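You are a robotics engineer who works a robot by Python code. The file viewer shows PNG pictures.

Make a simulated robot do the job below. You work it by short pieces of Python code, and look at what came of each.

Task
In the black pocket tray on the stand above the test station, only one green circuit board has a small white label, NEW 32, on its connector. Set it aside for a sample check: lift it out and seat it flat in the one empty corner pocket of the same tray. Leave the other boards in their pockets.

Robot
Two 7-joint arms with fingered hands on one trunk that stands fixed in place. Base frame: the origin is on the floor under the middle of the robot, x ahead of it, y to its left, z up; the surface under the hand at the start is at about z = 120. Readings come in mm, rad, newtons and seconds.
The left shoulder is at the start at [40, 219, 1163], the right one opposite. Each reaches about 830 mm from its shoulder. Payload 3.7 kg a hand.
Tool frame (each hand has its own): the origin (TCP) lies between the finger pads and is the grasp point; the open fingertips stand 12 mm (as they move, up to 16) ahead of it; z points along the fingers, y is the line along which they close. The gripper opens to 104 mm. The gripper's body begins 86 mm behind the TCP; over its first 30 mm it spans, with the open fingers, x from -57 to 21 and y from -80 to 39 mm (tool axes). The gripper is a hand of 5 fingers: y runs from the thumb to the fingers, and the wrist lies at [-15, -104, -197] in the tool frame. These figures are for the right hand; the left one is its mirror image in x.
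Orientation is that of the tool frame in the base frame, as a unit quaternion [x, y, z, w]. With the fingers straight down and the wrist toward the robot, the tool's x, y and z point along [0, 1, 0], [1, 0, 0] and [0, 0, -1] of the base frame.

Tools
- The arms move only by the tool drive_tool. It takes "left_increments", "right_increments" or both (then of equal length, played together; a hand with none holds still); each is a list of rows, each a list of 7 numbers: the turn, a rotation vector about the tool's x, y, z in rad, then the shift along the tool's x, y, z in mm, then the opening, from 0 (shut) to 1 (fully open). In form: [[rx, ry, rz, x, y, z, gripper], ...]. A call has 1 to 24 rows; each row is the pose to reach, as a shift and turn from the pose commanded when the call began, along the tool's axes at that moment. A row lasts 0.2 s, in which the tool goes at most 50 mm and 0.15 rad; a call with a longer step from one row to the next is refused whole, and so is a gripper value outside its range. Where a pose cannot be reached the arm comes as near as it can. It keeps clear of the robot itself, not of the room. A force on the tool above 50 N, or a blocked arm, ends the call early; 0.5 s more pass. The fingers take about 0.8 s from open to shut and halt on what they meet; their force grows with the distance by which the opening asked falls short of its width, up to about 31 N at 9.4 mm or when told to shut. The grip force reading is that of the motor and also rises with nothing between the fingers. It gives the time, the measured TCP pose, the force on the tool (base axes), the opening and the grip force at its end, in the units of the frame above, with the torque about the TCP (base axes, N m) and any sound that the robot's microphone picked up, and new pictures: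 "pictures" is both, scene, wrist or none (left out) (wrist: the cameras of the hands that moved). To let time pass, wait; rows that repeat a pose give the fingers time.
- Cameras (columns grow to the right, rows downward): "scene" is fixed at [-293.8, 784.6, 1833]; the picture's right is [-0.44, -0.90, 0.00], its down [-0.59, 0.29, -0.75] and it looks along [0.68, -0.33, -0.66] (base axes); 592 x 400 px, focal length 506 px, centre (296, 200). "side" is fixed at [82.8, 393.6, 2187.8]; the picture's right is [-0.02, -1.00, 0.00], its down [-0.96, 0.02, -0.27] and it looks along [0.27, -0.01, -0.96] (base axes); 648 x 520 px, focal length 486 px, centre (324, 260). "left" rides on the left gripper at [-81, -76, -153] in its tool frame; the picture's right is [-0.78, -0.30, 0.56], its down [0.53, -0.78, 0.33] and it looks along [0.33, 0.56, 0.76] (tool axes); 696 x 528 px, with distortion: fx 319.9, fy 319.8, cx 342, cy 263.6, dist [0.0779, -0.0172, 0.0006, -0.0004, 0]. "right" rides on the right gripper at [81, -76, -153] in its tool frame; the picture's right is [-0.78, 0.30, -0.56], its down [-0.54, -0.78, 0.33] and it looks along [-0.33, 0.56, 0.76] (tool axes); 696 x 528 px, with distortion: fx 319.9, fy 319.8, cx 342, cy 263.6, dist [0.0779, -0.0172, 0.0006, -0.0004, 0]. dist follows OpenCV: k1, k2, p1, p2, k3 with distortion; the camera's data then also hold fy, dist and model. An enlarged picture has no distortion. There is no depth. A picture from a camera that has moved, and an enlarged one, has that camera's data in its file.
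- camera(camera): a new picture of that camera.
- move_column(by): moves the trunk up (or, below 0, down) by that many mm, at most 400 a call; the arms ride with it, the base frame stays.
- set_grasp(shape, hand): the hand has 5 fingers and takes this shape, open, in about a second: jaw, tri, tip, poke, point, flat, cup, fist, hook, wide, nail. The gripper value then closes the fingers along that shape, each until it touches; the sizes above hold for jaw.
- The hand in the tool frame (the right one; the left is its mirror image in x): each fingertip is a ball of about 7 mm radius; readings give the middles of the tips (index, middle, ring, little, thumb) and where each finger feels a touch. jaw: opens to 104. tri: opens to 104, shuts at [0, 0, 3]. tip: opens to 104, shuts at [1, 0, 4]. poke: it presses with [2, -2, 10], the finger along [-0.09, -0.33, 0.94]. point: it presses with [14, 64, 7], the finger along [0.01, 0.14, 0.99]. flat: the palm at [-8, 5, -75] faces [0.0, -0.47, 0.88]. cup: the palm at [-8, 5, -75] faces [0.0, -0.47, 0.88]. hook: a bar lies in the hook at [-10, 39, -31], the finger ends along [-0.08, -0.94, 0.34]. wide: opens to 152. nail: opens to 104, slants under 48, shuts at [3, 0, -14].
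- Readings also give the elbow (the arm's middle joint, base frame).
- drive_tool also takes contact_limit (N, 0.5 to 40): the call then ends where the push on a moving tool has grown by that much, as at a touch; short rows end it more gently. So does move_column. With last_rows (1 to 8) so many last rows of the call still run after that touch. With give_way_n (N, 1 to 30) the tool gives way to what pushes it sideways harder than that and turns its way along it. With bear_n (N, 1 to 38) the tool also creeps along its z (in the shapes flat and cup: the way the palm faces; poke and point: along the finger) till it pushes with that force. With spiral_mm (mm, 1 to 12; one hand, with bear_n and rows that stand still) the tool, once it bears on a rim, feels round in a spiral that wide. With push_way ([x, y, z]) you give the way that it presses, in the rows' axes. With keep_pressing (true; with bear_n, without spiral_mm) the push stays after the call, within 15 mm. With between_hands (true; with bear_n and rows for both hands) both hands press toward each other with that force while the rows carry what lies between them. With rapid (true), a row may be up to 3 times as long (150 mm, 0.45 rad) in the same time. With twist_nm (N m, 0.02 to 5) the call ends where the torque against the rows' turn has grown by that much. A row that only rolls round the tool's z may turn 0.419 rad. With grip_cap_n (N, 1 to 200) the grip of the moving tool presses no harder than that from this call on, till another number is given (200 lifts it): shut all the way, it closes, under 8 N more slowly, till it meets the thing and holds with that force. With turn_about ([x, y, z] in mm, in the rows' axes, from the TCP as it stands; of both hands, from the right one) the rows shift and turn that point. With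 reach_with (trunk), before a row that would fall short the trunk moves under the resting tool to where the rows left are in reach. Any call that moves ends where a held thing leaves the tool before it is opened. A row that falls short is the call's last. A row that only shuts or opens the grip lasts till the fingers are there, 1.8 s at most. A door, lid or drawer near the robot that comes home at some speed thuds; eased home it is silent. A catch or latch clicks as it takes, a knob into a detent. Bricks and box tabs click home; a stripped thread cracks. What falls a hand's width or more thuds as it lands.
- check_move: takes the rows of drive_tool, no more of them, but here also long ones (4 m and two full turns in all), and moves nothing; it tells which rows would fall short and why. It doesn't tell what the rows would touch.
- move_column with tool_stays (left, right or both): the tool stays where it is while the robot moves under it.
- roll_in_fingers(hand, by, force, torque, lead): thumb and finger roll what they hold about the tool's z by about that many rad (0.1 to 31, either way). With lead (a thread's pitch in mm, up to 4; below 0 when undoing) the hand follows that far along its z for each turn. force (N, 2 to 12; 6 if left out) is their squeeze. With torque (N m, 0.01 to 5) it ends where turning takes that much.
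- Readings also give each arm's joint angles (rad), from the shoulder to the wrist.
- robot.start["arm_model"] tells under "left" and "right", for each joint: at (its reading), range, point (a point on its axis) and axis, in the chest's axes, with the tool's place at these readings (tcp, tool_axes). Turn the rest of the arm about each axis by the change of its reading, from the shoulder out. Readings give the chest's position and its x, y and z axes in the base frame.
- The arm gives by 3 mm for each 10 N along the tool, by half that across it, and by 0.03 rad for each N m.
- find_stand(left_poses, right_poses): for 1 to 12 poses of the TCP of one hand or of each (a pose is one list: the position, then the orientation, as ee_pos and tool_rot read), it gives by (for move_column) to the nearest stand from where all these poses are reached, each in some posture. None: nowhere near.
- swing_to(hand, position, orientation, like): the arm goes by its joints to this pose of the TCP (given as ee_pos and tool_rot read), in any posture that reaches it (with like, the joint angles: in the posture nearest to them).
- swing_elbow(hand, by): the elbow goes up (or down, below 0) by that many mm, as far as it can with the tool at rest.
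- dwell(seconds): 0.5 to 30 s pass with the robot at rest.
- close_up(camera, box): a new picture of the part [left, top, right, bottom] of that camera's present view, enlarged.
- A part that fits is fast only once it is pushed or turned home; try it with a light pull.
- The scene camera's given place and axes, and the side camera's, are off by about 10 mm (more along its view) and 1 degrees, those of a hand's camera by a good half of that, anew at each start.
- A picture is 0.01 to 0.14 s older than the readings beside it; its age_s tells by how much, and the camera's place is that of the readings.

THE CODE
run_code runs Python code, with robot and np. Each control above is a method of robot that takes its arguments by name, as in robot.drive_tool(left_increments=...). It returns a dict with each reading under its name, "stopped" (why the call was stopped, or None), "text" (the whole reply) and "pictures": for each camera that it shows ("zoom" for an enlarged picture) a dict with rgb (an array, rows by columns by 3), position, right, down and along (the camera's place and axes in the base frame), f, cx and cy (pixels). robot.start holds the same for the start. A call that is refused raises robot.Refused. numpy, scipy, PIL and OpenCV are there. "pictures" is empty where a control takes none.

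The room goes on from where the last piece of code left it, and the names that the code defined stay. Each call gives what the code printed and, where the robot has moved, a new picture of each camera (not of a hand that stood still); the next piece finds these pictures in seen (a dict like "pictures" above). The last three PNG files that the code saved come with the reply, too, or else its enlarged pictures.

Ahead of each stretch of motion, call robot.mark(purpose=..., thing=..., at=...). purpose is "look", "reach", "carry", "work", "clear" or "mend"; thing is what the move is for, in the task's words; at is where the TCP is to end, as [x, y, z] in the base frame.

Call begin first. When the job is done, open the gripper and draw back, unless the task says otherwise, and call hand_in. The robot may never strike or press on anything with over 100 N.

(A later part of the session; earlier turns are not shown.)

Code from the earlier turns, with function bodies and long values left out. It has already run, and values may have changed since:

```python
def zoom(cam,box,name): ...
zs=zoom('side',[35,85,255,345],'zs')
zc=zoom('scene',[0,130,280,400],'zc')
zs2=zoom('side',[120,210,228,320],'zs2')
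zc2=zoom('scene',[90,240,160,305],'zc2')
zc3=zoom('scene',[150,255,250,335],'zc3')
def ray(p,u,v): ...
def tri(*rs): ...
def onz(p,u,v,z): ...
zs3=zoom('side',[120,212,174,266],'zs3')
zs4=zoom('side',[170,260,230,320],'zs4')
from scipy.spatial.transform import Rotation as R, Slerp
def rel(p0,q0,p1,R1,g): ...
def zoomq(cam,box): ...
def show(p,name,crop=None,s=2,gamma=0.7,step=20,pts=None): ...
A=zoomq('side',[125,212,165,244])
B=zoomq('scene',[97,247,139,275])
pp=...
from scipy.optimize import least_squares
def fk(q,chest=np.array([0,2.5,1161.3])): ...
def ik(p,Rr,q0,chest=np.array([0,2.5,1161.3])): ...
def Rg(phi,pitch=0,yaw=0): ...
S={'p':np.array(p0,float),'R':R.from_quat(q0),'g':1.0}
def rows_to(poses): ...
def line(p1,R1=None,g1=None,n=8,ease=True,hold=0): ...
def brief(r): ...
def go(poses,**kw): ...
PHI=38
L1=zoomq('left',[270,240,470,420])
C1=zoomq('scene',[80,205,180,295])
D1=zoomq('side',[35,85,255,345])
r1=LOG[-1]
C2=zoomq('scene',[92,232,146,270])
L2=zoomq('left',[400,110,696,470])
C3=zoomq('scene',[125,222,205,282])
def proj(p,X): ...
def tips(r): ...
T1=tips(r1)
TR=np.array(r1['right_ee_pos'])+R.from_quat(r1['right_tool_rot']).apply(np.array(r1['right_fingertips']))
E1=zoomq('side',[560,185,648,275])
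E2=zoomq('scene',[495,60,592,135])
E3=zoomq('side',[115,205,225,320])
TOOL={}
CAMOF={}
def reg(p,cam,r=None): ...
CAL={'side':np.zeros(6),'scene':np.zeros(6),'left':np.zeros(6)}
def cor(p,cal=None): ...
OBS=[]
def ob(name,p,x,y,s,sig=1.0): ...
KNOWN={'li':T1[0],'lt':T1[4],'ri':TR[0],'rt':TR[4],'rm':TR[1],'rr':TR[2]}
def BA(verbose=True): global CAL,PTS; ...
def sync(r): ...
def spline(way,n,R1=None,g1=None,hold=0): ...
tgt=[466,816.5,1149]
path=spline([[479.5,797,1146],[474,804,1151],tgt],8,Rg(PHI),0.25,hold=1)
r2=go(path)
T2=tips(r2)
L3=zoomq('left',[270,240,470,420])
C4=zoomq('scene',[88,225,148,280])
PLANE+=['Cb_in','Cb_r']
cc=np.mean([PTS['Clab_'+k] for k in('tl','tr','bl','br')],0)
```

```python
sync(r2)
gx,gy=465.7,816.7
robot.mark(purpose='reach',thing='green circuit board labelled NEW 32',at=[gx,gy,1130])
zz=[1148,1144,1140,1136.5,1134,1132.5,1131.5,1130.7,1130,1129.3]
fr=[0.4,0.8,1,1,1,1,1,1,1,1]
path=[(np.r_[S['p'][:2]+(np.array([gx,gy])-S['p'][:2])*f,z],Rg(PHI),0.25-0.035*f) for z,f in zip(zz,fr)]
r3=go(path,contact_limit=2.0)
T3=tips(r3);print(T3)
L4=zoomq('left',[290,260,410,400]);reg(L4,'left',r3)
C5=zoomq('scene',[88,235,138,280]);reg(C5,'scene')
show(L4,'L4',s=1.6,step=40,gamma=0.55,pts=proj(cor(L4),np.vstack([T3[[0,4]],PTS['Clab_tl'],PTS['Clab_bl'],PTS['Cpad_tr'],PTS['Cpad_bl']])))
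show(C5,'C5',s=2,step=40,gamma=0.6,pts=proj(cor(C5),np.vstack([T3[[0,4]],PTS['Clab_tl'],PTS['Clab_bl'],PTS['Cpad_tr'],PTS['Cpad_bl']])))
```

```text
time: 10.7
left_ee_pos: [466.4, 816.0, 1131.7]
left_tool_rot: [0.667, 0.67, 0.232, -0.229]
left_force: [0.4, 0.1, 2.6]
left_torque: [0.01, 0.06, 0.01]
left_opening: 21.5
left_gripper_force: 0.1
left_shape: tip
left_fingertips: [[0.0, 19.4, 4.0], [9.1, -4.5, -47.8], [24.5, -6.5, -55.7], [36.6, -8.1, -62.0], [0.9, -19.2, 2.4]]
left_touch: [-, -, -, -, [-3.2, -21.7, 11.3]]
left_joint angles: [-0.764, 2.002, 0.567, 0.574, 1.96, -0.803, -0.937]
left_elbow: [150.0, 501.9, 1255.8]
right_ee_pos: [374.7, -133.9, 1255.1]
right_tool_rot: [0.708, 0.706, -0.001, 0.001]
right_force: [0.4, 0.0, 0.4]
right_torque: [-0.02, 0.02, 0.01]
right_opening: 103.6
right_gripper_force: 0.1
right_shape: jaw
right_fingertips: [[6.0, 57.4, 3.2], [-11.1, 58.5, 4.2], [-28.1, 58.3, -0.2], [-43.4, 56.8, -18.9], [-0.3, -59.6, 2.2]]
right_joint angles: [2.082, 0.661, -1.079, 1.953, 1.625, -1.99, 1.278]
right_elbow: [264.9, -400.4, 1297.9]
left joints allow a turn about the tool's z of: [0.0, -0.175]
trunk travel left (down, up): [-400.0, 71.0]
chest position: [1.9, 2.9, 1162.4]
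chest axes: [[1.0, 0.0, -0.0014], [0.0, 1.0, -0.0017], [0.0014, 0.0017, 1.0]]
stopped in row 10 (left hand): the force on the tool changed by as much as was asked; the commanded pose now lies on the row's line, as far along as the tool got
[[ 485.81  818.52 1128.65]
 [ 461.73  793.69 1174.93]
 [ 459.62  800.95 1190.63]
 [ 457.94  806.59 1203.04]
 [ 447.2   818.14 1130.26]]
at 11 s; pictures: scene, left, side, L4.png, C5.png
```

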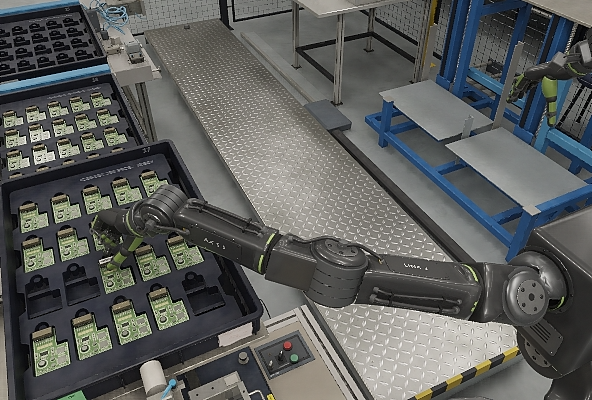

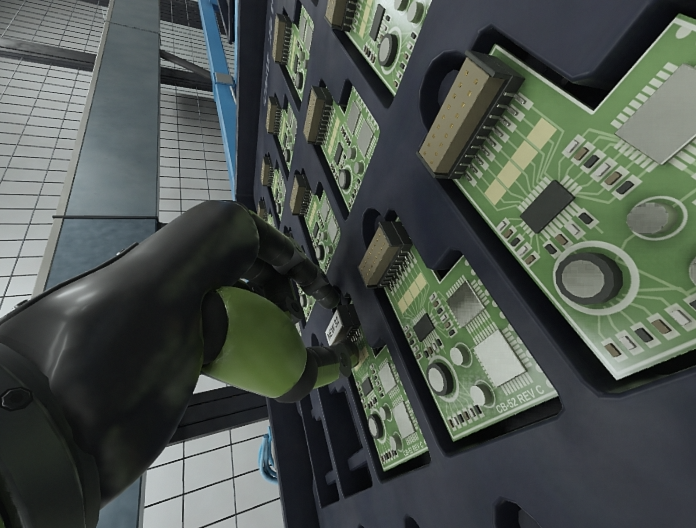

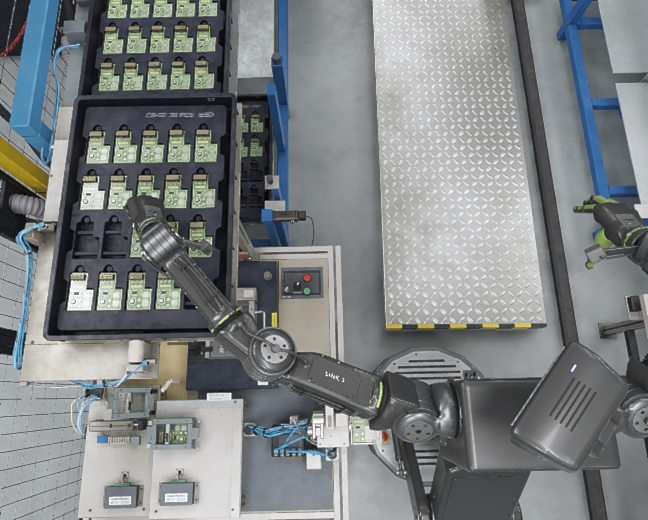

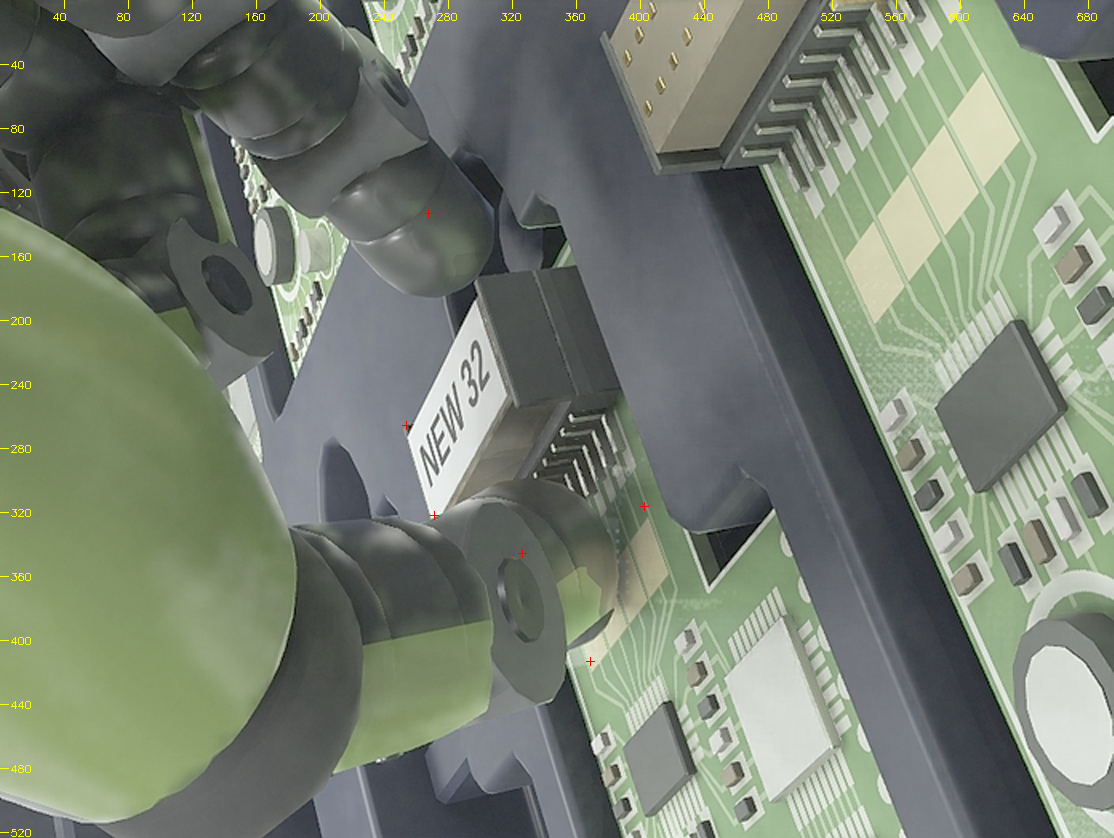

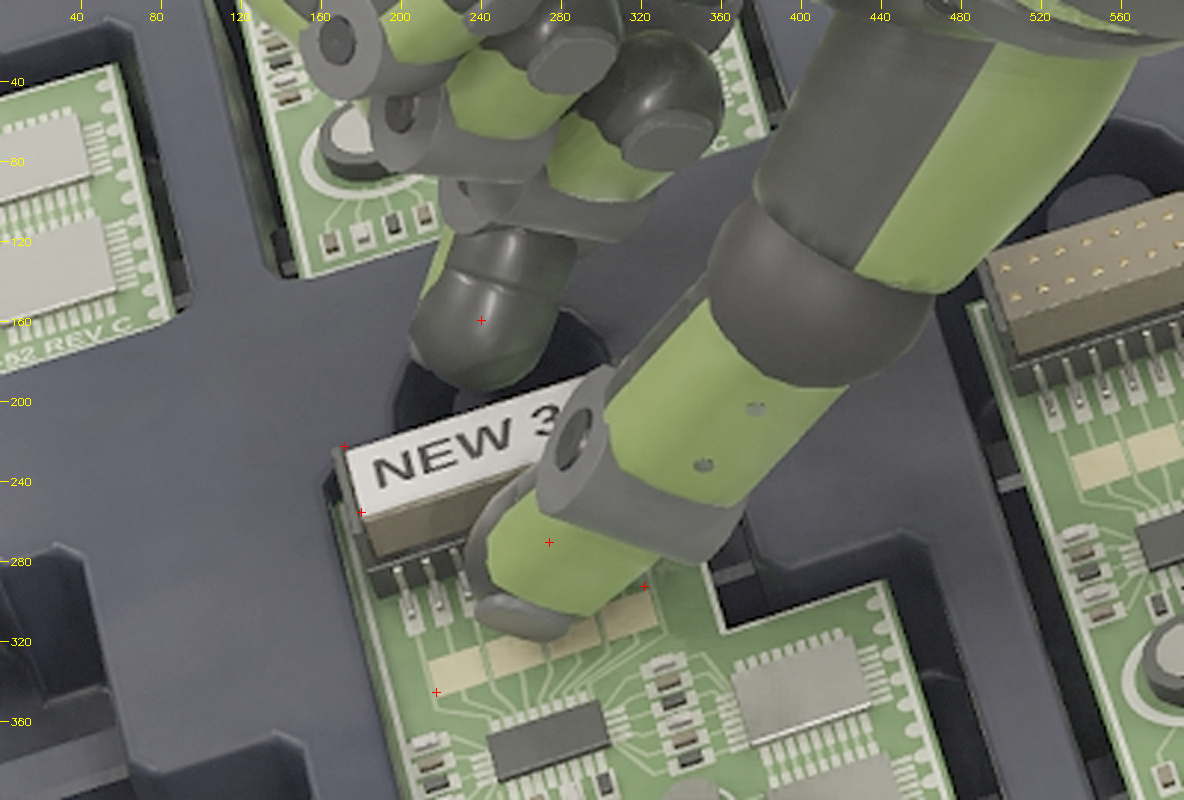

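```python
sync(r3)
pg=S['p']+[-1.0,0,0]
robot.mark(purpose='reach',thing='green circuit board labelled NEW 32',at=list(pg))
r4=go([(pg,S['R'],0.1),(pg,S['R'],0.0)],grip_cap_n=10)
T4=tips(r4);print(T4)
L5=zoomq('left',[290,260,450,480]);reg(L5,'left',r4)
C6=zoomq('scene',[88,235,148,300]);reg(C6,'scene')
show(L5,'L5',s=1.8,step=40,gamma=0.55,pts=proj(cor(L5),np.vstack([T4[[0,4]],PTS['Clab_tl'],PTS['Clab_bl'],PTS['Cpad_tr'],PTS['Cpad_bl'],PTS['Cb_bl'],PTS['Cb_r']])))
show(C6,'C6',s=2,step=40,gamma=0.6,pts=proj(cor(C6),np.vstack([T4[[0,4]],PTS['Clab_tl'],PTS['Clab_bl'],PTS['Cpad_tr'],PTS['Cpad_bl'],PTS['Cb_bl'],PTS['Cb_r']])))
```

```text
time: 12.2
left_ee_pos: [466.1, 816.2, 1131.3]
left_tool_rot: [0.667, 0.67, 0.232, -0.229]
left_force: [0.4, 0.2, 0.9]
left_torque: [0.03, 0.0, -0.01]
left_opening: 9.0
left_gripper_force: 4.6
left_shape: tip
left_fingertips: [[-0.3, 10.2, 4.4], [8.9, -5.0, -53.4], [24.2, -7.1, -61.9], [36.0, -8.5, -67.5], [0.8, -12.6, 3.5]]
left_touch: [[-1.3, 7.5, 4.2], -, -, -, [0.3, -8.6, 4.7]]
left_joint angles: [-0.761, 1.998, 0.565, 0.578, 1.958, -0.801, -0.935]
left_elbow: [150.0, 501.9, 1255.8]
right_ee_pos: [374.5, -134.1, 1255.2]
right_tool_rot: [0.708, 0.706, -0.001, 0.001]
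right_force: [-0.3, -0.2, -0.1]
right_torque: [0.0, -0.03, 0.04]
right_opening: 103.6
right_gripper_force: 0.0
right_shape: jaw
right_fingertips: [[6.0, 57.4, 3.2], [-11.1, 58.5, 4.2], [-28.1, 58.3, -0.2], [-43.4, 56.8, -18.9], [-0.3, -59.6, 2.2]]
right_joint angles: [2.082, 0.661, -1.079, 1.955, 1.625, -1.99, 1.278]
right_elbow: [264.9, -400.4, 1297.9]
left joints allow a turn about the tool's z of: [0.0, -0.175]
trunk travel left (down, up): [-400.0, 71.0]
chest position: [1.9, 2.9, 1162.4]
chest axes: [[1.0, -0.0001, -0.0014], [0.0001, 1.0, -0.0017], [0.0014, 0.0017, 1.0]]
[[ 476.31  818.7  1127.71]
 [ 460.91  790.28 1178.81]
 [ 458.71  797.09 1194.92]
 [ 457.23  802.92 1206.6 ]
 [ 453.51  818.95 1128.97]]
at 12 s; pictures: scene, left, side, L5.png, C6.png
```

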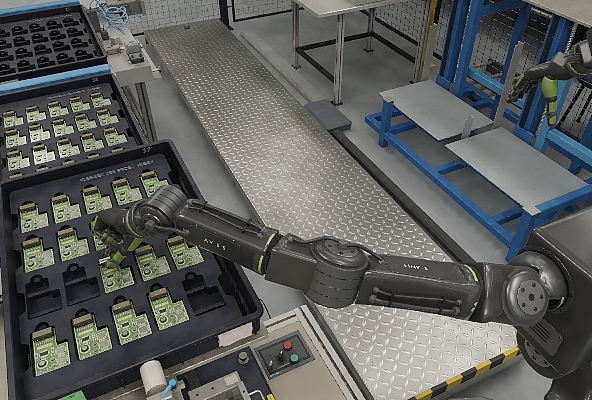

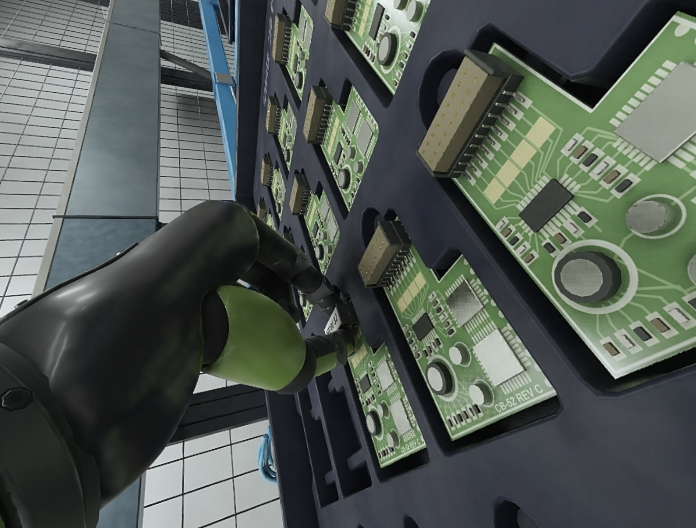

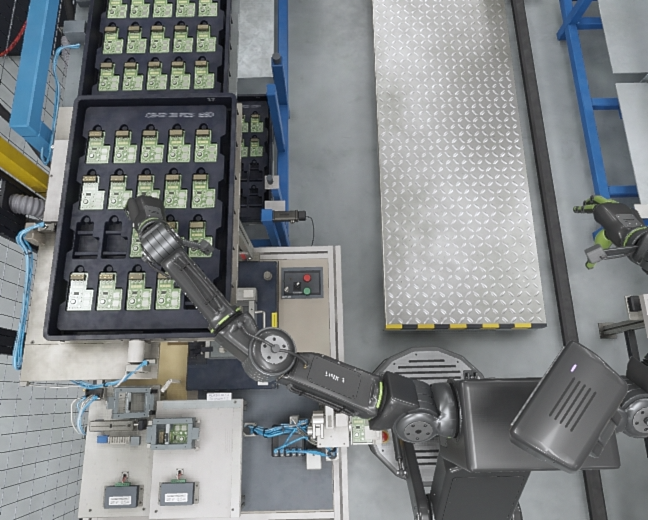

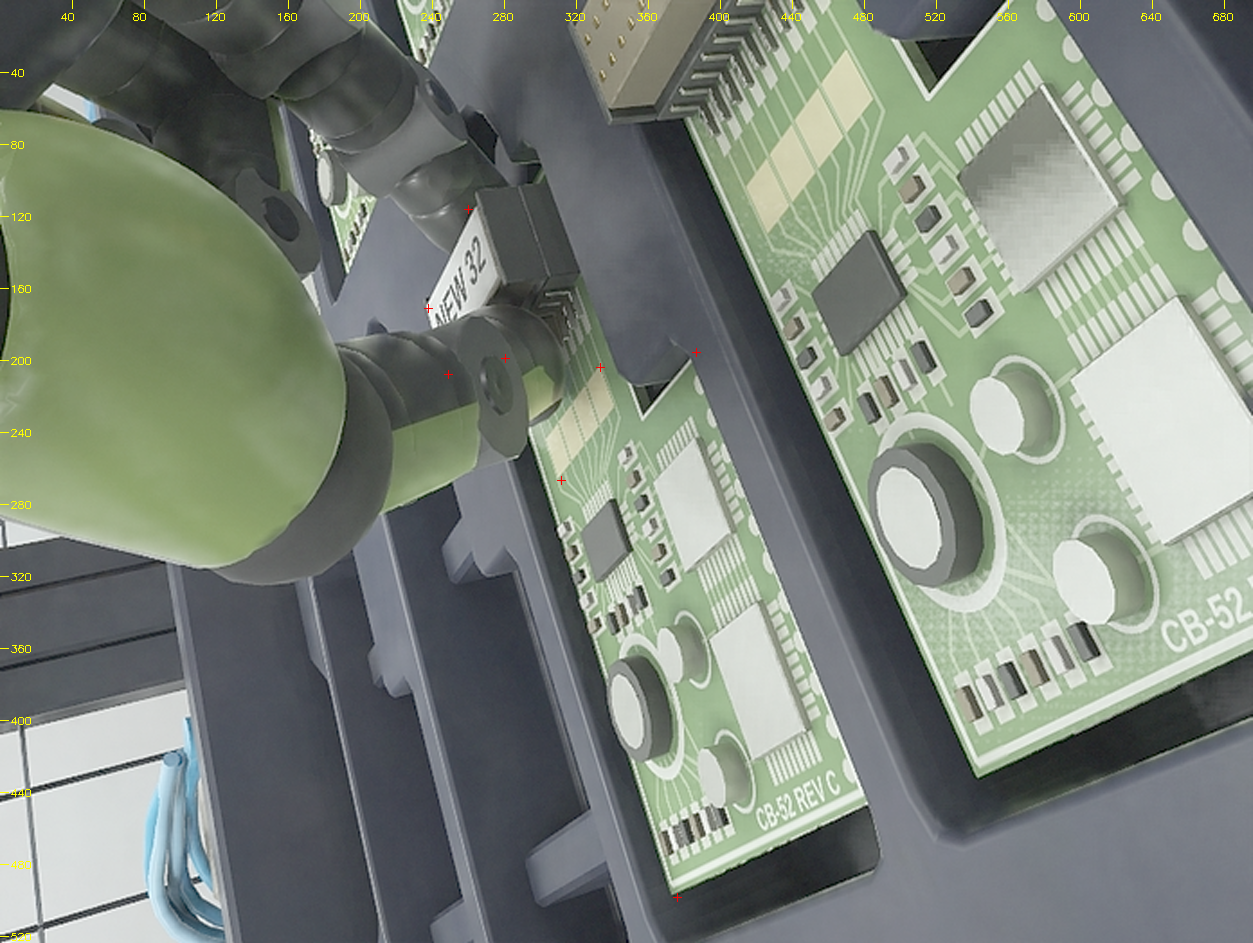

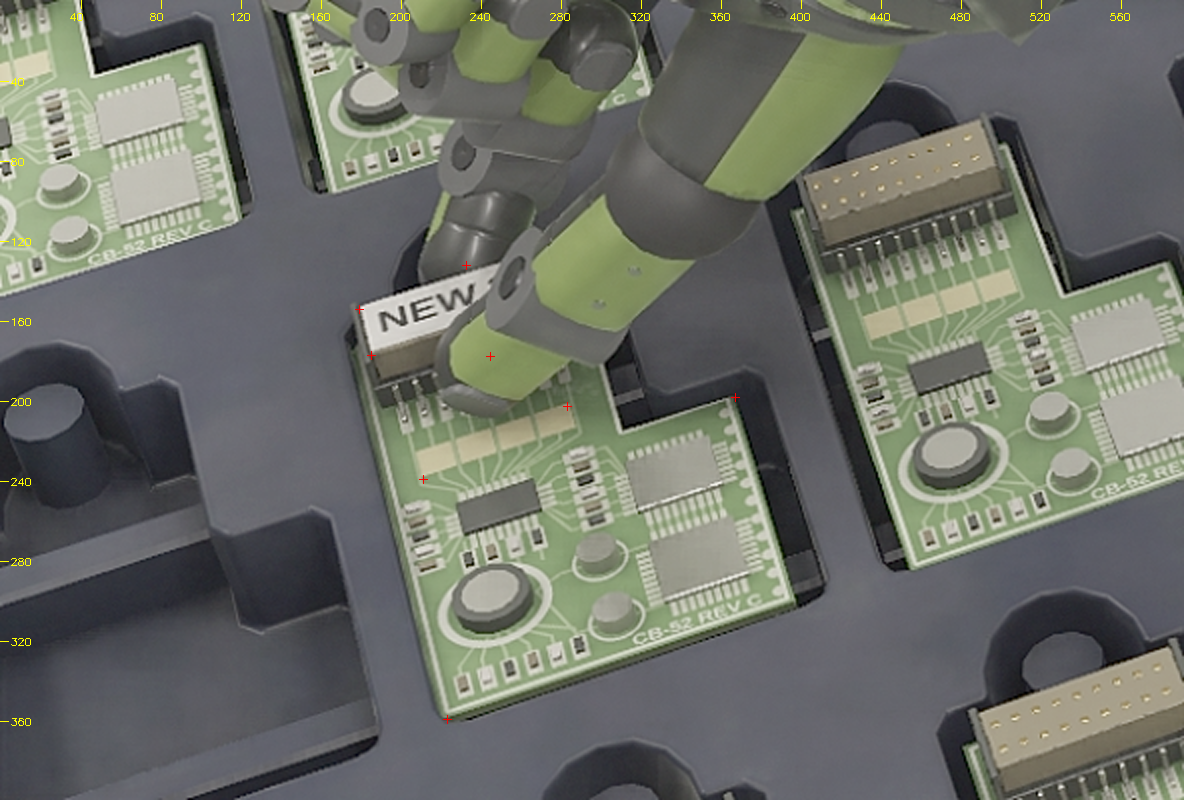

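```python
up=S['p']+[0,-2,30]
robot.mark(purpose='carry',thing='green circuit board labelled NEW 32',at=list(up))
r5=go(line(up,n=8,hold=1))
T5=tips(r5);print(T5)
L6=zoomq('left',[290,260,450,480]);reg(L6,'left',r5)
C7=zoomq('scene',[84,225,144,292]);reg(C7,'scene')
dd=np.array(r5['left_ee_pos'])-r4['left_ee_pos']
pp5=np.vstack([T5[[0,4]]]+[PTS[k]+dd for k in('Clab_tl','Clab_bl','Cpad_tr','Cpad_bl','Cb_bl','Cb_r')])
show(L6,'L6',s=1.8,step=40,gamma=0.55,pts=proj(cor(L6),pp5))
show(C7,'C7',s=2,step=40,gamma=0.6,pts=proj(cor(C7),pp5))
```

```text
time: 14.2
left_ee_pos: [464.5, 815.8, 1161.4]
left_tool_rot: [0.667, 0.67, 0.232, -0.229]
left_force: [0.9, -0.8, 0.0]
left_torque: [-0.03, -0.04, 0.01]
left_opening: 9.4
left_gripper_force: 4.5
left_shape: tip
left_fingertips: [[-1.5, 11.5, 3.4], [8.1, -3.3, -55.4], [25.1, -6.1, -64.3], [36.0, -7.3, -69.4], [-0.5, -12.8, 3.6]]
left_touch: [[-0.4, 7.5, 3.8], -, -, -, [0.0, -7.0, 3.1]]
left_joint angles: [-0.773, 2.053, 0.602, 0.478, 1.995, -0.871, -0.99]
left_elbow: [160.7, 494.1, 1267.0]
right_ee_pos: [374.6, -134.0, 1255.2]
right_tool_rot: [0.708, 0.706, -0.001, 0.001]
right_force: [-0.1, 0.1, 0.4]
right_torque: [0.02, 0.02, 0.0]
right_opening: 103.6
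right_gripper_force: 0.1
right_shape: jaw
right_fingertips: [[6.0, 57.4, 3.2], [-11.1, 58.5, 4.2], [-28.1, 58.3, -0.2], [-43.4, 56.8, -18.9], [-0.3, -59.6, 2.2]]
right_joint angles: [2.082, 0.661, -1.079, 1.955, 1.625, -1.99, 1.278]
right_elbow: [264.9, -400.4, 1297.9]
left joints allow a turn about the tool's z of: [0.0, -0.349]
trunk travel left (down, up): [-400.0, 71.0]
chest position: [2.1, 3.1, 1162.4]
chest axes: [[1.0, 0.0, -0.0016], [0.0, 1.0, -0.0019], [0.0016, 0.0019, 1.0]]
[[ 476.02  816.74 1157.86]
 [ 461.01  788.03 1210.  ]
 [ 458.1   795.92 1227.47]
 [ 456.82  801.36 1238.2 ]
 [ 451.71  817.59 1158.19]]
at 14 s; pictures: scene, left, side, L6.png, C7.png
```

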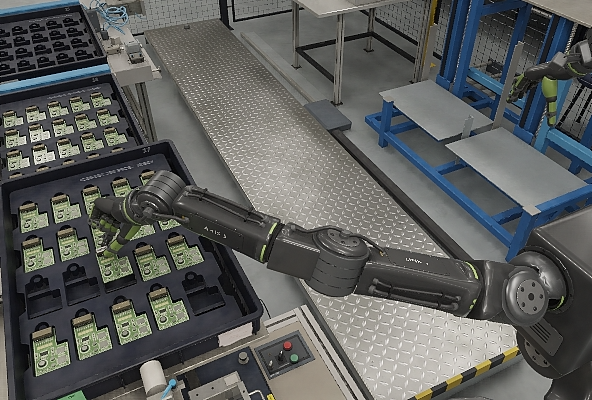

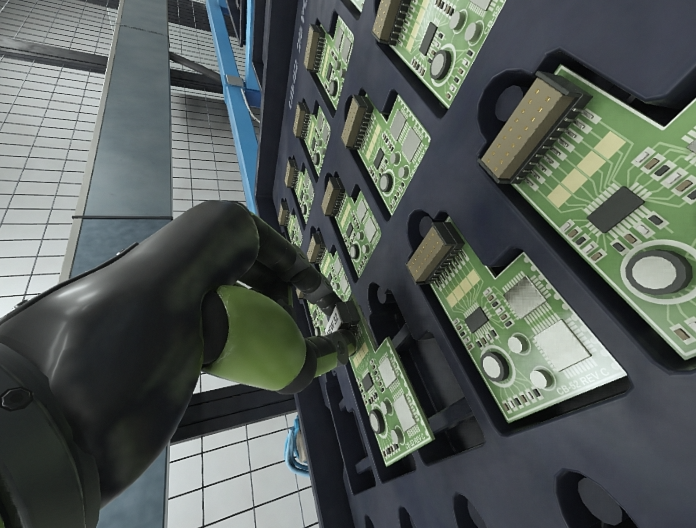

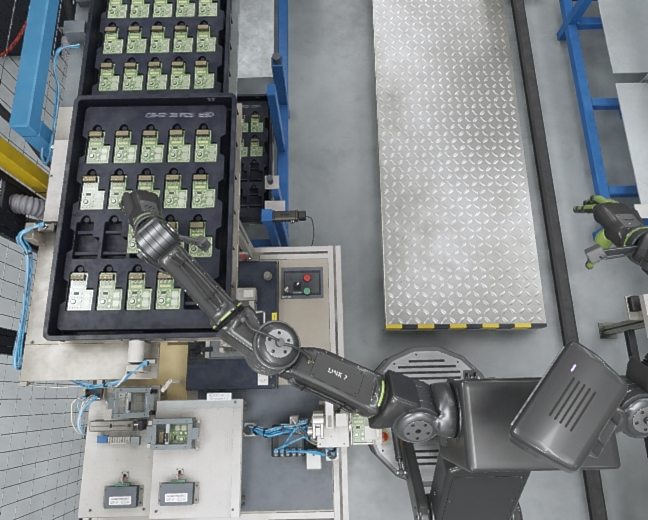

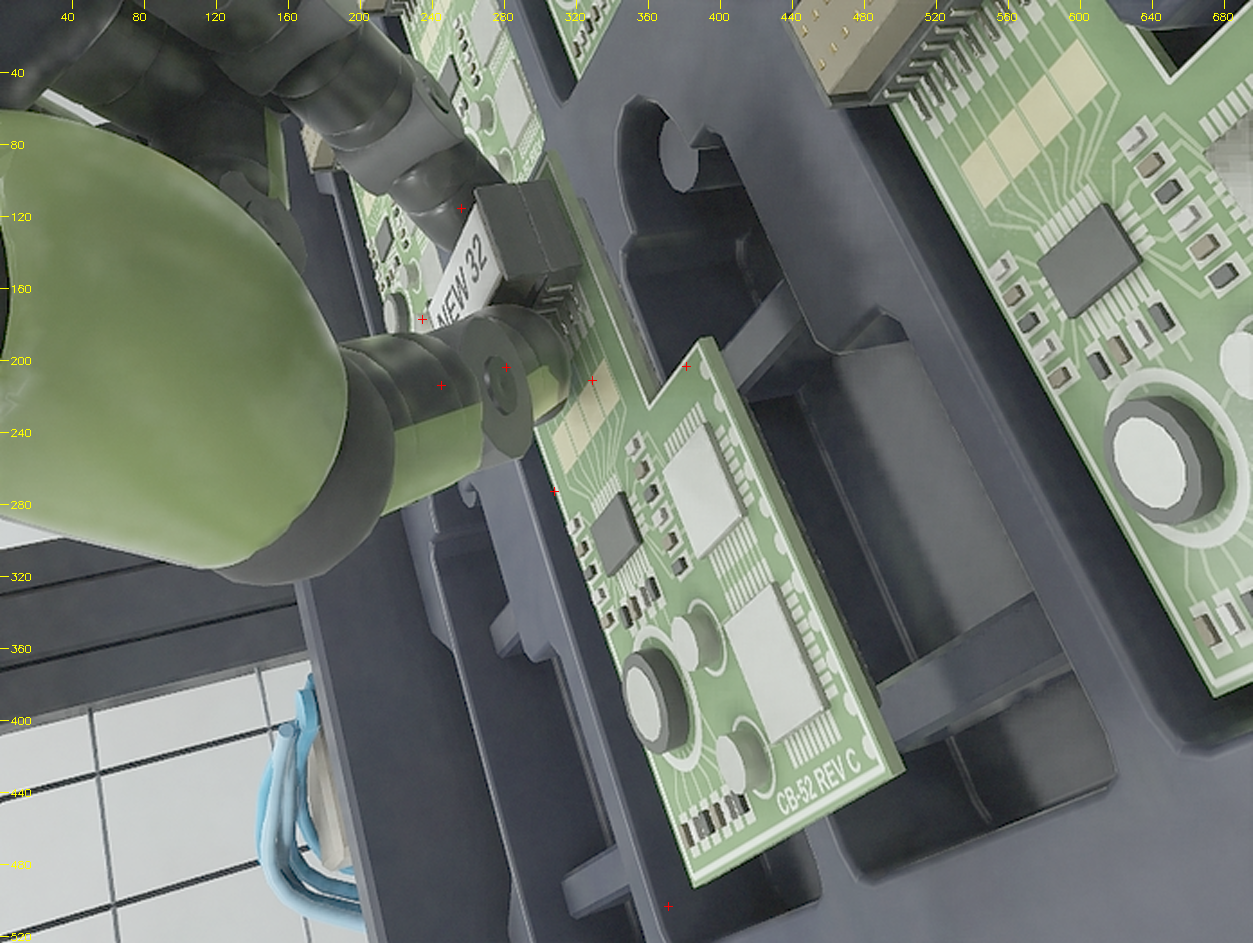

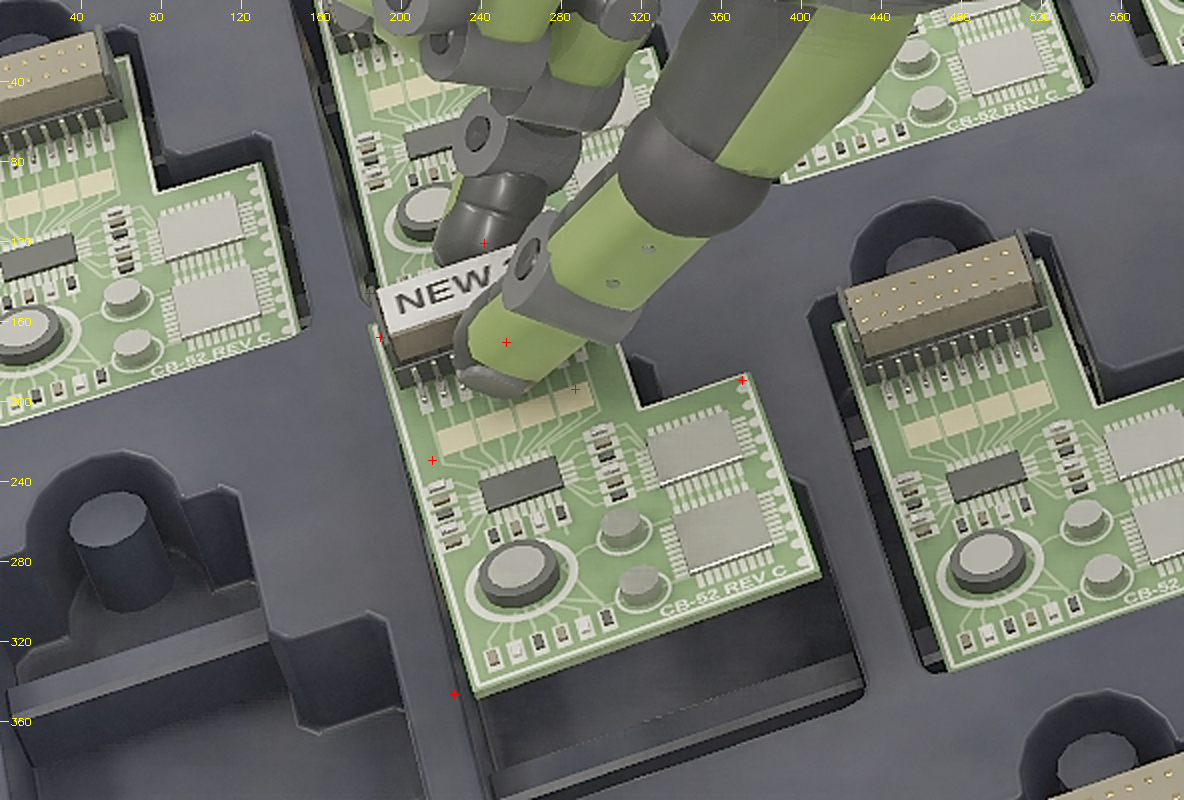

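```python
C8=zoomq('scene',[176,262,240,320]);reg(C8,'scene');show(C8,'C8',s=2,step=40,gamma=0.5)
E4=zoomq('side',[150,258,222,320]);reg(E4,'side');show(E4,'E4',s=2,step=40,gamma=0.5)
C9=zoomq('scene',[140,272,204,335]);reg(C9,'scene');show(C9,'C9',s=2,step=40,gamma=0.5)
```

```text
at 14 s; pictures: C8.png, E4.png, C9.png
```

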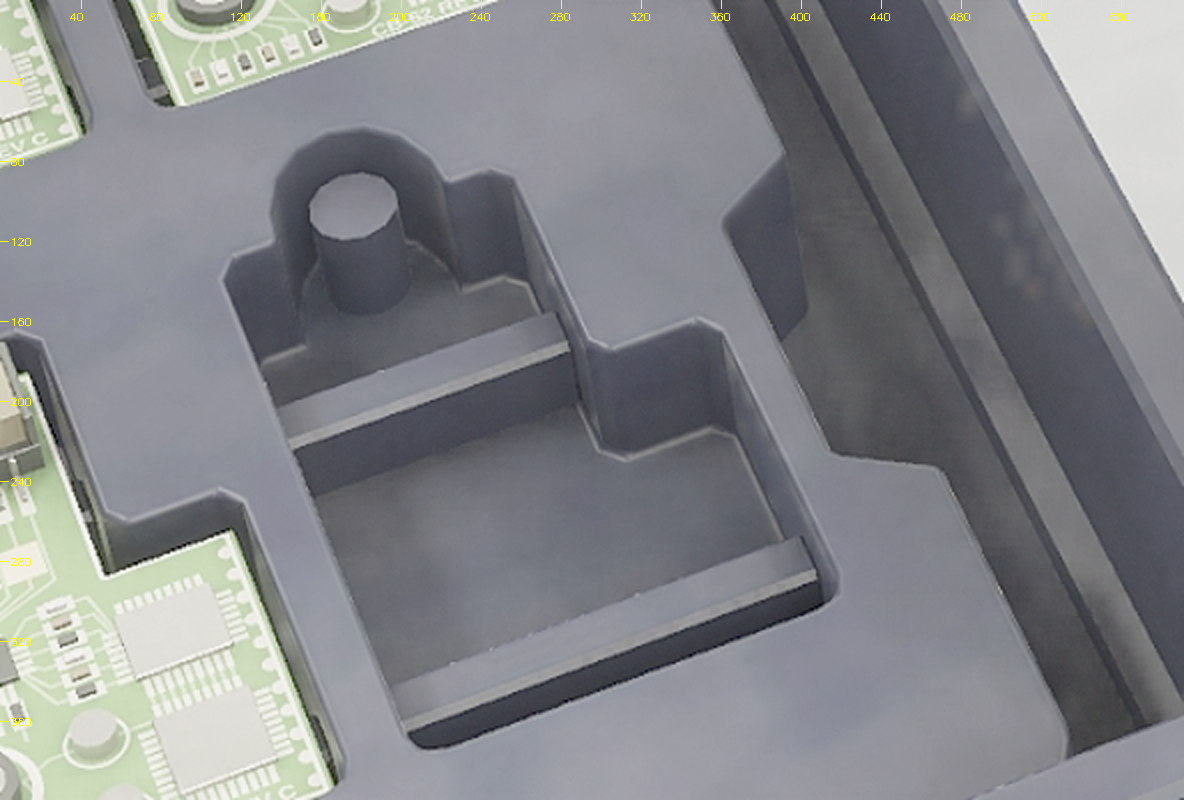

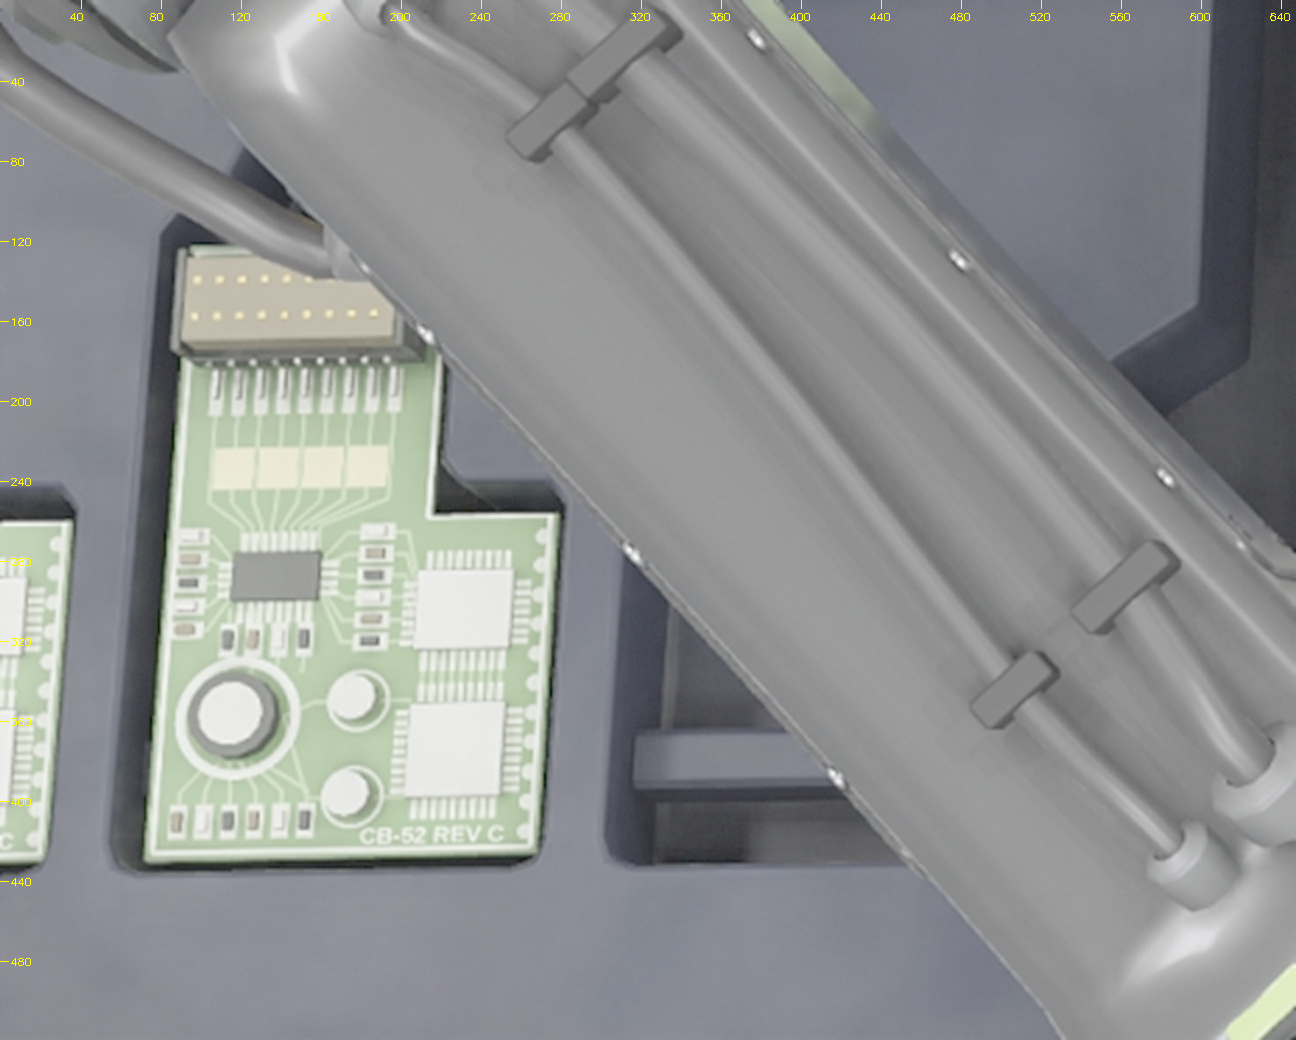

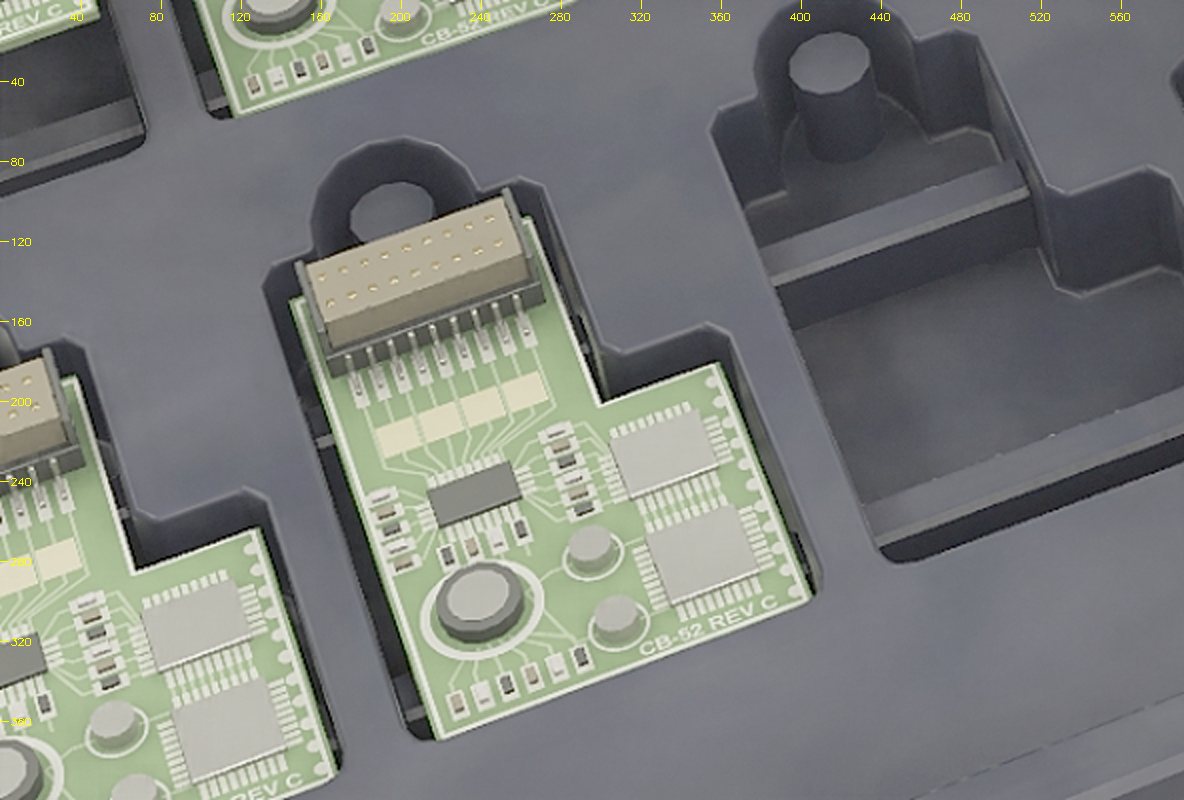

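```python
# neighbour board G (row 4, col 4) in both fixed cameras
for k,a,b in [('Gb_in',(435,512),(606,399)),('Gb_r',(561,512),(719,363)),('Gb_bl',(143,863),(438,741)),('Gpad_tr',(389,445),(538,373)),('Gpad_bl',(211,490),(384,460)),('Gcap',(231,713),(479,594))]:
    ob(k,E4,*a,2,1.5);ob(k,C9,*b,2,1.5)
PLANE+=['Gb_in','Gb_r','Gb_bl','Gpad_tr','Gpad_bl']
# held board H
for k,a,b in [('Hb_in',(651,400),(642,405)),('Hb_r',(700,337),(749,372)),('Hb_bl',(692,885),(477,694)),('Hb_br',(893,772),(819,571)),('Hpad_tr',(605,360),(585,383)),('Hpad_bl',(568,473),(443,457)),('Hcap',(644,706),(518,565)),('Hlab_tl',(429,309),(380,289))]:
    ob(k,L6,*a,1.8,1.5);ob(k,C7,*b,2,1.5)
BA(False)
for n in sorted(PTS):
    if n[0] in'CGH':print(n,PTS[n])
zt=np.mean([PTS[k][2] for k in PLANE if k[0]=='G'])+4.0
pk={'tl1':(222,277),'tl2':(233,256),'tr1':(494,168),'tr2':(515,178),'in1':(590,340),'in2':(610,349),'r1':(699,317),'r2':(722,330),'br1':(840,592),'br2':(822,610),'bl1':(437,749),'bl2':(411,739),'peg':(354,206)}
PK={k:onz(cor(C8),v[0]/2,v[1]/2,zt) for k,v in pk.items()}
for k in PK:print(k,PK[k])
pkG={'tl1':(263,288),'tl2':(274,266),'tr1':(523,177),'tr2':(545,187),'in1':(607,343),'in2':(626,353),'r1':(707,323),'r2':(729,336),'br1':(824,582),'bl1':(430,741),'bl2':(406,729)}
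PG={k:onz(cor(C9),v[0]/2,v[1]/2,zt) for k,v in pkG.items()}
for k in PG:print('G',k,PG[k],PK[k]-PG[k])
```

```text
cost 55.06727167274518 plane 1120.3378647245088 [-1.68 -0.21]
side [-12.95   3.63  -7.43] [-0.18  0.26  0.13]
scene [-3.8   0.49 -9.76] [1.2  0.07 0.43]
left [ 6.84  0.98 -5.71] [ 0.09 -0.55  0.28]
big Db_in left [ 0.68 -3.59]
big Db_r scene [-2.44  0.07]
big Dpad_tr left [ 0.6 -2.4]
big Ccap left [2.16 0.8 ]
big li left [ 2.43 -2.21]
big Cb_r scene [-0.52 -2.18]
big Dpad_tr left [-0.61  2.12]
big Dpad_bl left [-0.4   2.25]
big Db_in left [-0.66  3.49]
Cb_bl [ 390.81  838.68 1120.53]
Cb_in [ 436.84  803.17 1120.19]
Cb_r [ 436.81  786.68 1120.31]
Ccap [ 409.71  828.23 1122.99]
Clab_bl [ 459.52  835.22 1131.36]
Clab_br [ 459.46  806.93 1130.62]
Clab_tl [ 470.03  835.13 1131.51]
Clab_tr [ 469.93  807.11 1131.11]
Cpad_bl [ 440.85  833.31 1120.55]
Cpad_tr [ 446.57  810.57 1120.35]
Gb_bl [ 267.3   772.15 1120.82]
Gb_in [ 313.84  736.26 1120.62]
Gb_r [ 313.4   719.81 1120.41]
Gcap [ 286.48  760.97 1123.65]
Gpad_bl [ 317.5   766.68 1120.5 ]
Gpad_tr [ 323.11  743.28 1120.42]
Hb_bl [ 390.3   835.51 1148.01]
Hb_br [ 391.55  784.07 1147.08]
Hb_in [ 437.73  801.37 1148.27]
Hb_r [ 437.71  784.8  1148.22]
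Hcap [ 409.1   824.88 1151.57]
Hlab_tl [ 469.03  833.06 1160.7 ]
Hpad_bl [ 440.68  831.31 1148.57]
Hpad_tr [ 446.59  808.44 1148.69]
tl1 [ 352.05  709.36 1124.55]
tl2 [ 354.98  706.98 1124.55]
tr1 [ 354.32  670.67 1124.55]
tr2 [ 351.32  668.69 1124.55]
in1 [ 319.55  668.8  1124.55]
in2 [ 316.89  666.93 1124.55]
r1 [ 316.84  654.54 1124.55]
r2 [ 313.34  652.56 1124.55]
br1 [ 265.31  653.7  1124.55]
br2 [ 263.63  656.75 1124.55]
bl1 [ 264.73  707.48 1124.55]
bl2 [ 267.67  709.93 1124.55]
peg [ 356.26  689.77 1124.55]
G tl1 [ 351.53  774.51 1124.55] [  0.52 -65.15   0.  ]
G tl2 [ 354.81  772.15 1124.55] [  0.16 -65.17   0.  ]
G tr1 [ 355.08  735.99 1124.55] [ -0.76 -65.31   0.  ]
G tr2 [ 351.82  733.65 1124.55] [ -0.51 -64.96   0.  ]
G in1 [ 320.    733.52 1124.55] [ -0.45 -64.71   0.  ]
G in2 [ 317.07  731.62 1124.55] [ -0.18 -64.69   0.  ]
G r1 [ 317.17  719.89 1124.55] [ -0.33 -65.35   0.  ]
G r2 [ 313.52  717.79 1124.55] [ -0.18 -65.23   0.  ]
G br1 [ 266.64  718.49 1124.55] [ -1.33 -64.8    0.  ]
G bl1 [ 265.15  773.06 1124.55] [ -0.42 -65.58   0.  ]
G bl2 [ 268.46  775.43 1124.55] [ -0.79 -65.5    0.  ]
at 14 s; pictures: none, as the robot has not moved
```

```python
MOD={'b_bl':(0,0,0),'b_br':(0,-51.6,0),'b_r':(46.5,-51.6,0),'b_in':(46.5,-35.2,0),'pad_tr':(55.8,-28.2,0),'pad_bl':(50.2,-5,0),'cap':(19.2,-10.7,2.9),'lab_tl':(79.3,-3,10.8)}
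def fit(pre):
    ks=[k for k in MOD if pre+k in PTS]
    a=np.array([MOD[k] for k in ks],float);b=np.array([PTS[pre+k] for k in ks])
    Rr,_=R.align_vectors(b-b.mean(0),a-a.mean(0));t=b.mean(0)-Rr.apply(a.mean(0))
    print(pre,t,Rr.as_euler('xyz',degrees=True),np.abs(Rr.apply(a)+t-b).max(0));return Rr,t
for pre_ in 'CDEG':fit(pre_)
RH,tH=fit('H')
RT=R.from_euler('z',-0.6,degrees=True);tT=np.array([267.6,707.2,1120.5])
print(RT.apply(np.array(list(MOD.values())))+tT)
sync(r5)
# keep a trace of the droop so the board meets the ribs softly
dR=RT*R.from_euler('y',-0.5,degrees=True)*RH.inv()
pF=tT+dR.apply(S['p']-tH);RF=dR*S['R']
print(pF,dR.as_euler('xyz',degrees=True))
hov=pF+[0,0,11]
path=spline([0.5*(S['p']+pF)*[1,1,0]+[0,0,1163],pF+[18,20,27],pF+[3,3,18],hov],16,RF,0.0,hold=1)
print(np.array([p[0] for p in path]))
print(robot.check_move(left_increments=rows_to(path))['text'])
robot.mark(purpose='carry',thing='green circuit board labelled NEW 32',at=list(pF))
r6=go(path)
T6=tips(r6)
L7=zoomq('left',[290,260,480,500]);reg(L7,'left',r6)
C10=zoomq('scene',[172,255,240,320]);reg(C10,'scene')
Rn=R.from_quat(r6['left_tool_rot'])*R.from_quat(r5['left_tool_rot']).inv()
Hn=np.array(r6['left_ee_pos'])+Rn.apply(RH.apply(np.array(list(MOD.values())))+tH-r5['left_ee_pos'])
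print(Hn)
pp6=np.vstack([Hn]+list(PK.values()))
show(L7,'L7',s=1.8,step=40,gamma=0.55,pts=proj(cor(L7),pp6))
show(C10,'C10',s=2,step=40,gamma=0.6,pts=proj(cor(C10),pp6))
```

```text
C [ 390.74  838.83 1120.35] [ 0.4  -0.24 -0.43] [0.24 0.36 0.27]
D [ 389.59  770.84 1119.59] [-1.01 -0.28 -1.3 ] [0.72 1.2  0.31]
E [ 387.37  705.62 1120.43] [-0.33  0.22 -0.09] [0.69 0.59 0.11]
G [ 267.42  771.94 1120.84] [ 0.11  0.34 -0.47] [0.22 0.21 0.12]
H [ 390.28  835.46 1148.09] [ 1.17 -1.24  1.02] [0.5  0.58 0.51]
[[ 267.6   707.2  1120.5 ]
 [ 267.06  655.6  1120.5 ]
 [ 313.56  655.12 1120.5 ]
 [ 313.73  671.51 1120.5 ]
 [ 323.1   678.42 1120.5 ]
 [ 317.74  701.67 1120.5 ]
 [ 286.69  696.3  1123.4 ]
 [ 346.86  703.37 1131.3 ]]
[ 341.4   685.69 1133.28] [-1.18  0.72 -1.65]
[[ 463.29  814.5  1161.49]
 [ 459.69  810.66 1161.75]
 [ 453.85  804.43 1162.1 ]
 [ 445.97  796.05 1162.46]
 [ 436.36  785.86 1162.75]
 [ 425.37  774.27 1162.92]
 [ 413.42  761.71 1162.99]
 [ 400.97  748.68 1162.99]
 [ 388.25  735.64 1162.7 ]
 [ 375.99  723.15 1162.  ]
 [ 365.01  711.72 1160.97]
 [ 355.75  701.6  1159.35]
 [ 348.27  692.97 1155.1 ]
 [ 343.91  688.18 1150.57]
 [ 341.96  686.23 1146.02]
 [ 341.4   685.69 1144.28]
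 [ 341.4   685.69 1144.28]]
every row is in reach
left fingertips at the last pose, as now bent (base frame): [[354.0, 687.0, 1141.0], [338.0, 659.0, 1194.0], [336.0, 668.0, 1211.0], [335.0, 673.0, 1221.0], [329.0, 688.0, 1142.0]]
time: 18.0
left_ee_pos: [341.2, 684.4, 1144.5]
left_tool_rot: [0.683, 0.658, 0.224, -0.225]
left_force: [0.7, -1.2, 0.7]
left_torque: [0.0, 0.0, -0.03]
left_opening: 9.3
left_gripper_force: 5.0
left_shape: tip
left_fingertips: [[-1.5, 11.5, 3.4], [8.6, -3.1, -57.6], [25.3, -4.6, -64.3], [37.0, -6.7, -70.7], [-0.5, -12.8, 3.6]]
left_touch: [[-0.4, 7.2, 3.6], -, -, -, [0.2, -7.5, 2.6]]
left_joint angles: [0.293, 1.201, 0.745, 1.686, 0.777, -1.749, -0.705]
left_elbow: [83.0, 520.4, 1070.4]
right_ee_pos: [374.5, -134.0, 1255.2]
right_tool_rot: [0.708, 0.706, -0.001, 0.001]
right_force: [-0.4, 0.8, 1.0]
right_torque: [0.03, 0.0, 0.03]
right_opening: 103.6
right_gripper_force: 0.0
right_shape: jaw
right_fingertips: [[6.0, 57.4, 3.2], [-11.1, 58.5, 4.2], [-28.1, 58.3, -0.2], [-43.4, 56.8, -18.9], [-0.3, -59.6, 2.2]]
right_joint angles: [2.08, 0.661, -1.079, 1.953, 1.623, -1.988, 1.278]
right_elbow: [264.9, -400.4, 1297.9]
left joints allow a turn about the tool's z of: [2.618, -4.363]
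trunk travel left (down, up): [-400.0, 71.0]
chest position: [1.4, 2.8, 1162.4]
chest axes: [[1.0, 0.0, -0.001], [0.0, 1.0, -0.0017], [0.001, 0.0017, 1.0]]
[[ 267.49  706.46 1132.17]
 [ 266.58  654.87 1132.04]
 [ 313.07  654.05 1132.2 ]
 [ 313.36  670.45 1132.24]
 [ 322.78  677.29 1132.29]
 [ 317.59  700.58 1132.33]
 [ 286.49  695.42 1135.11]
 [ 346.68  702.04 1143.23]]
at 18 s; pictures: scene, left, side, L7.png, C10.png
```

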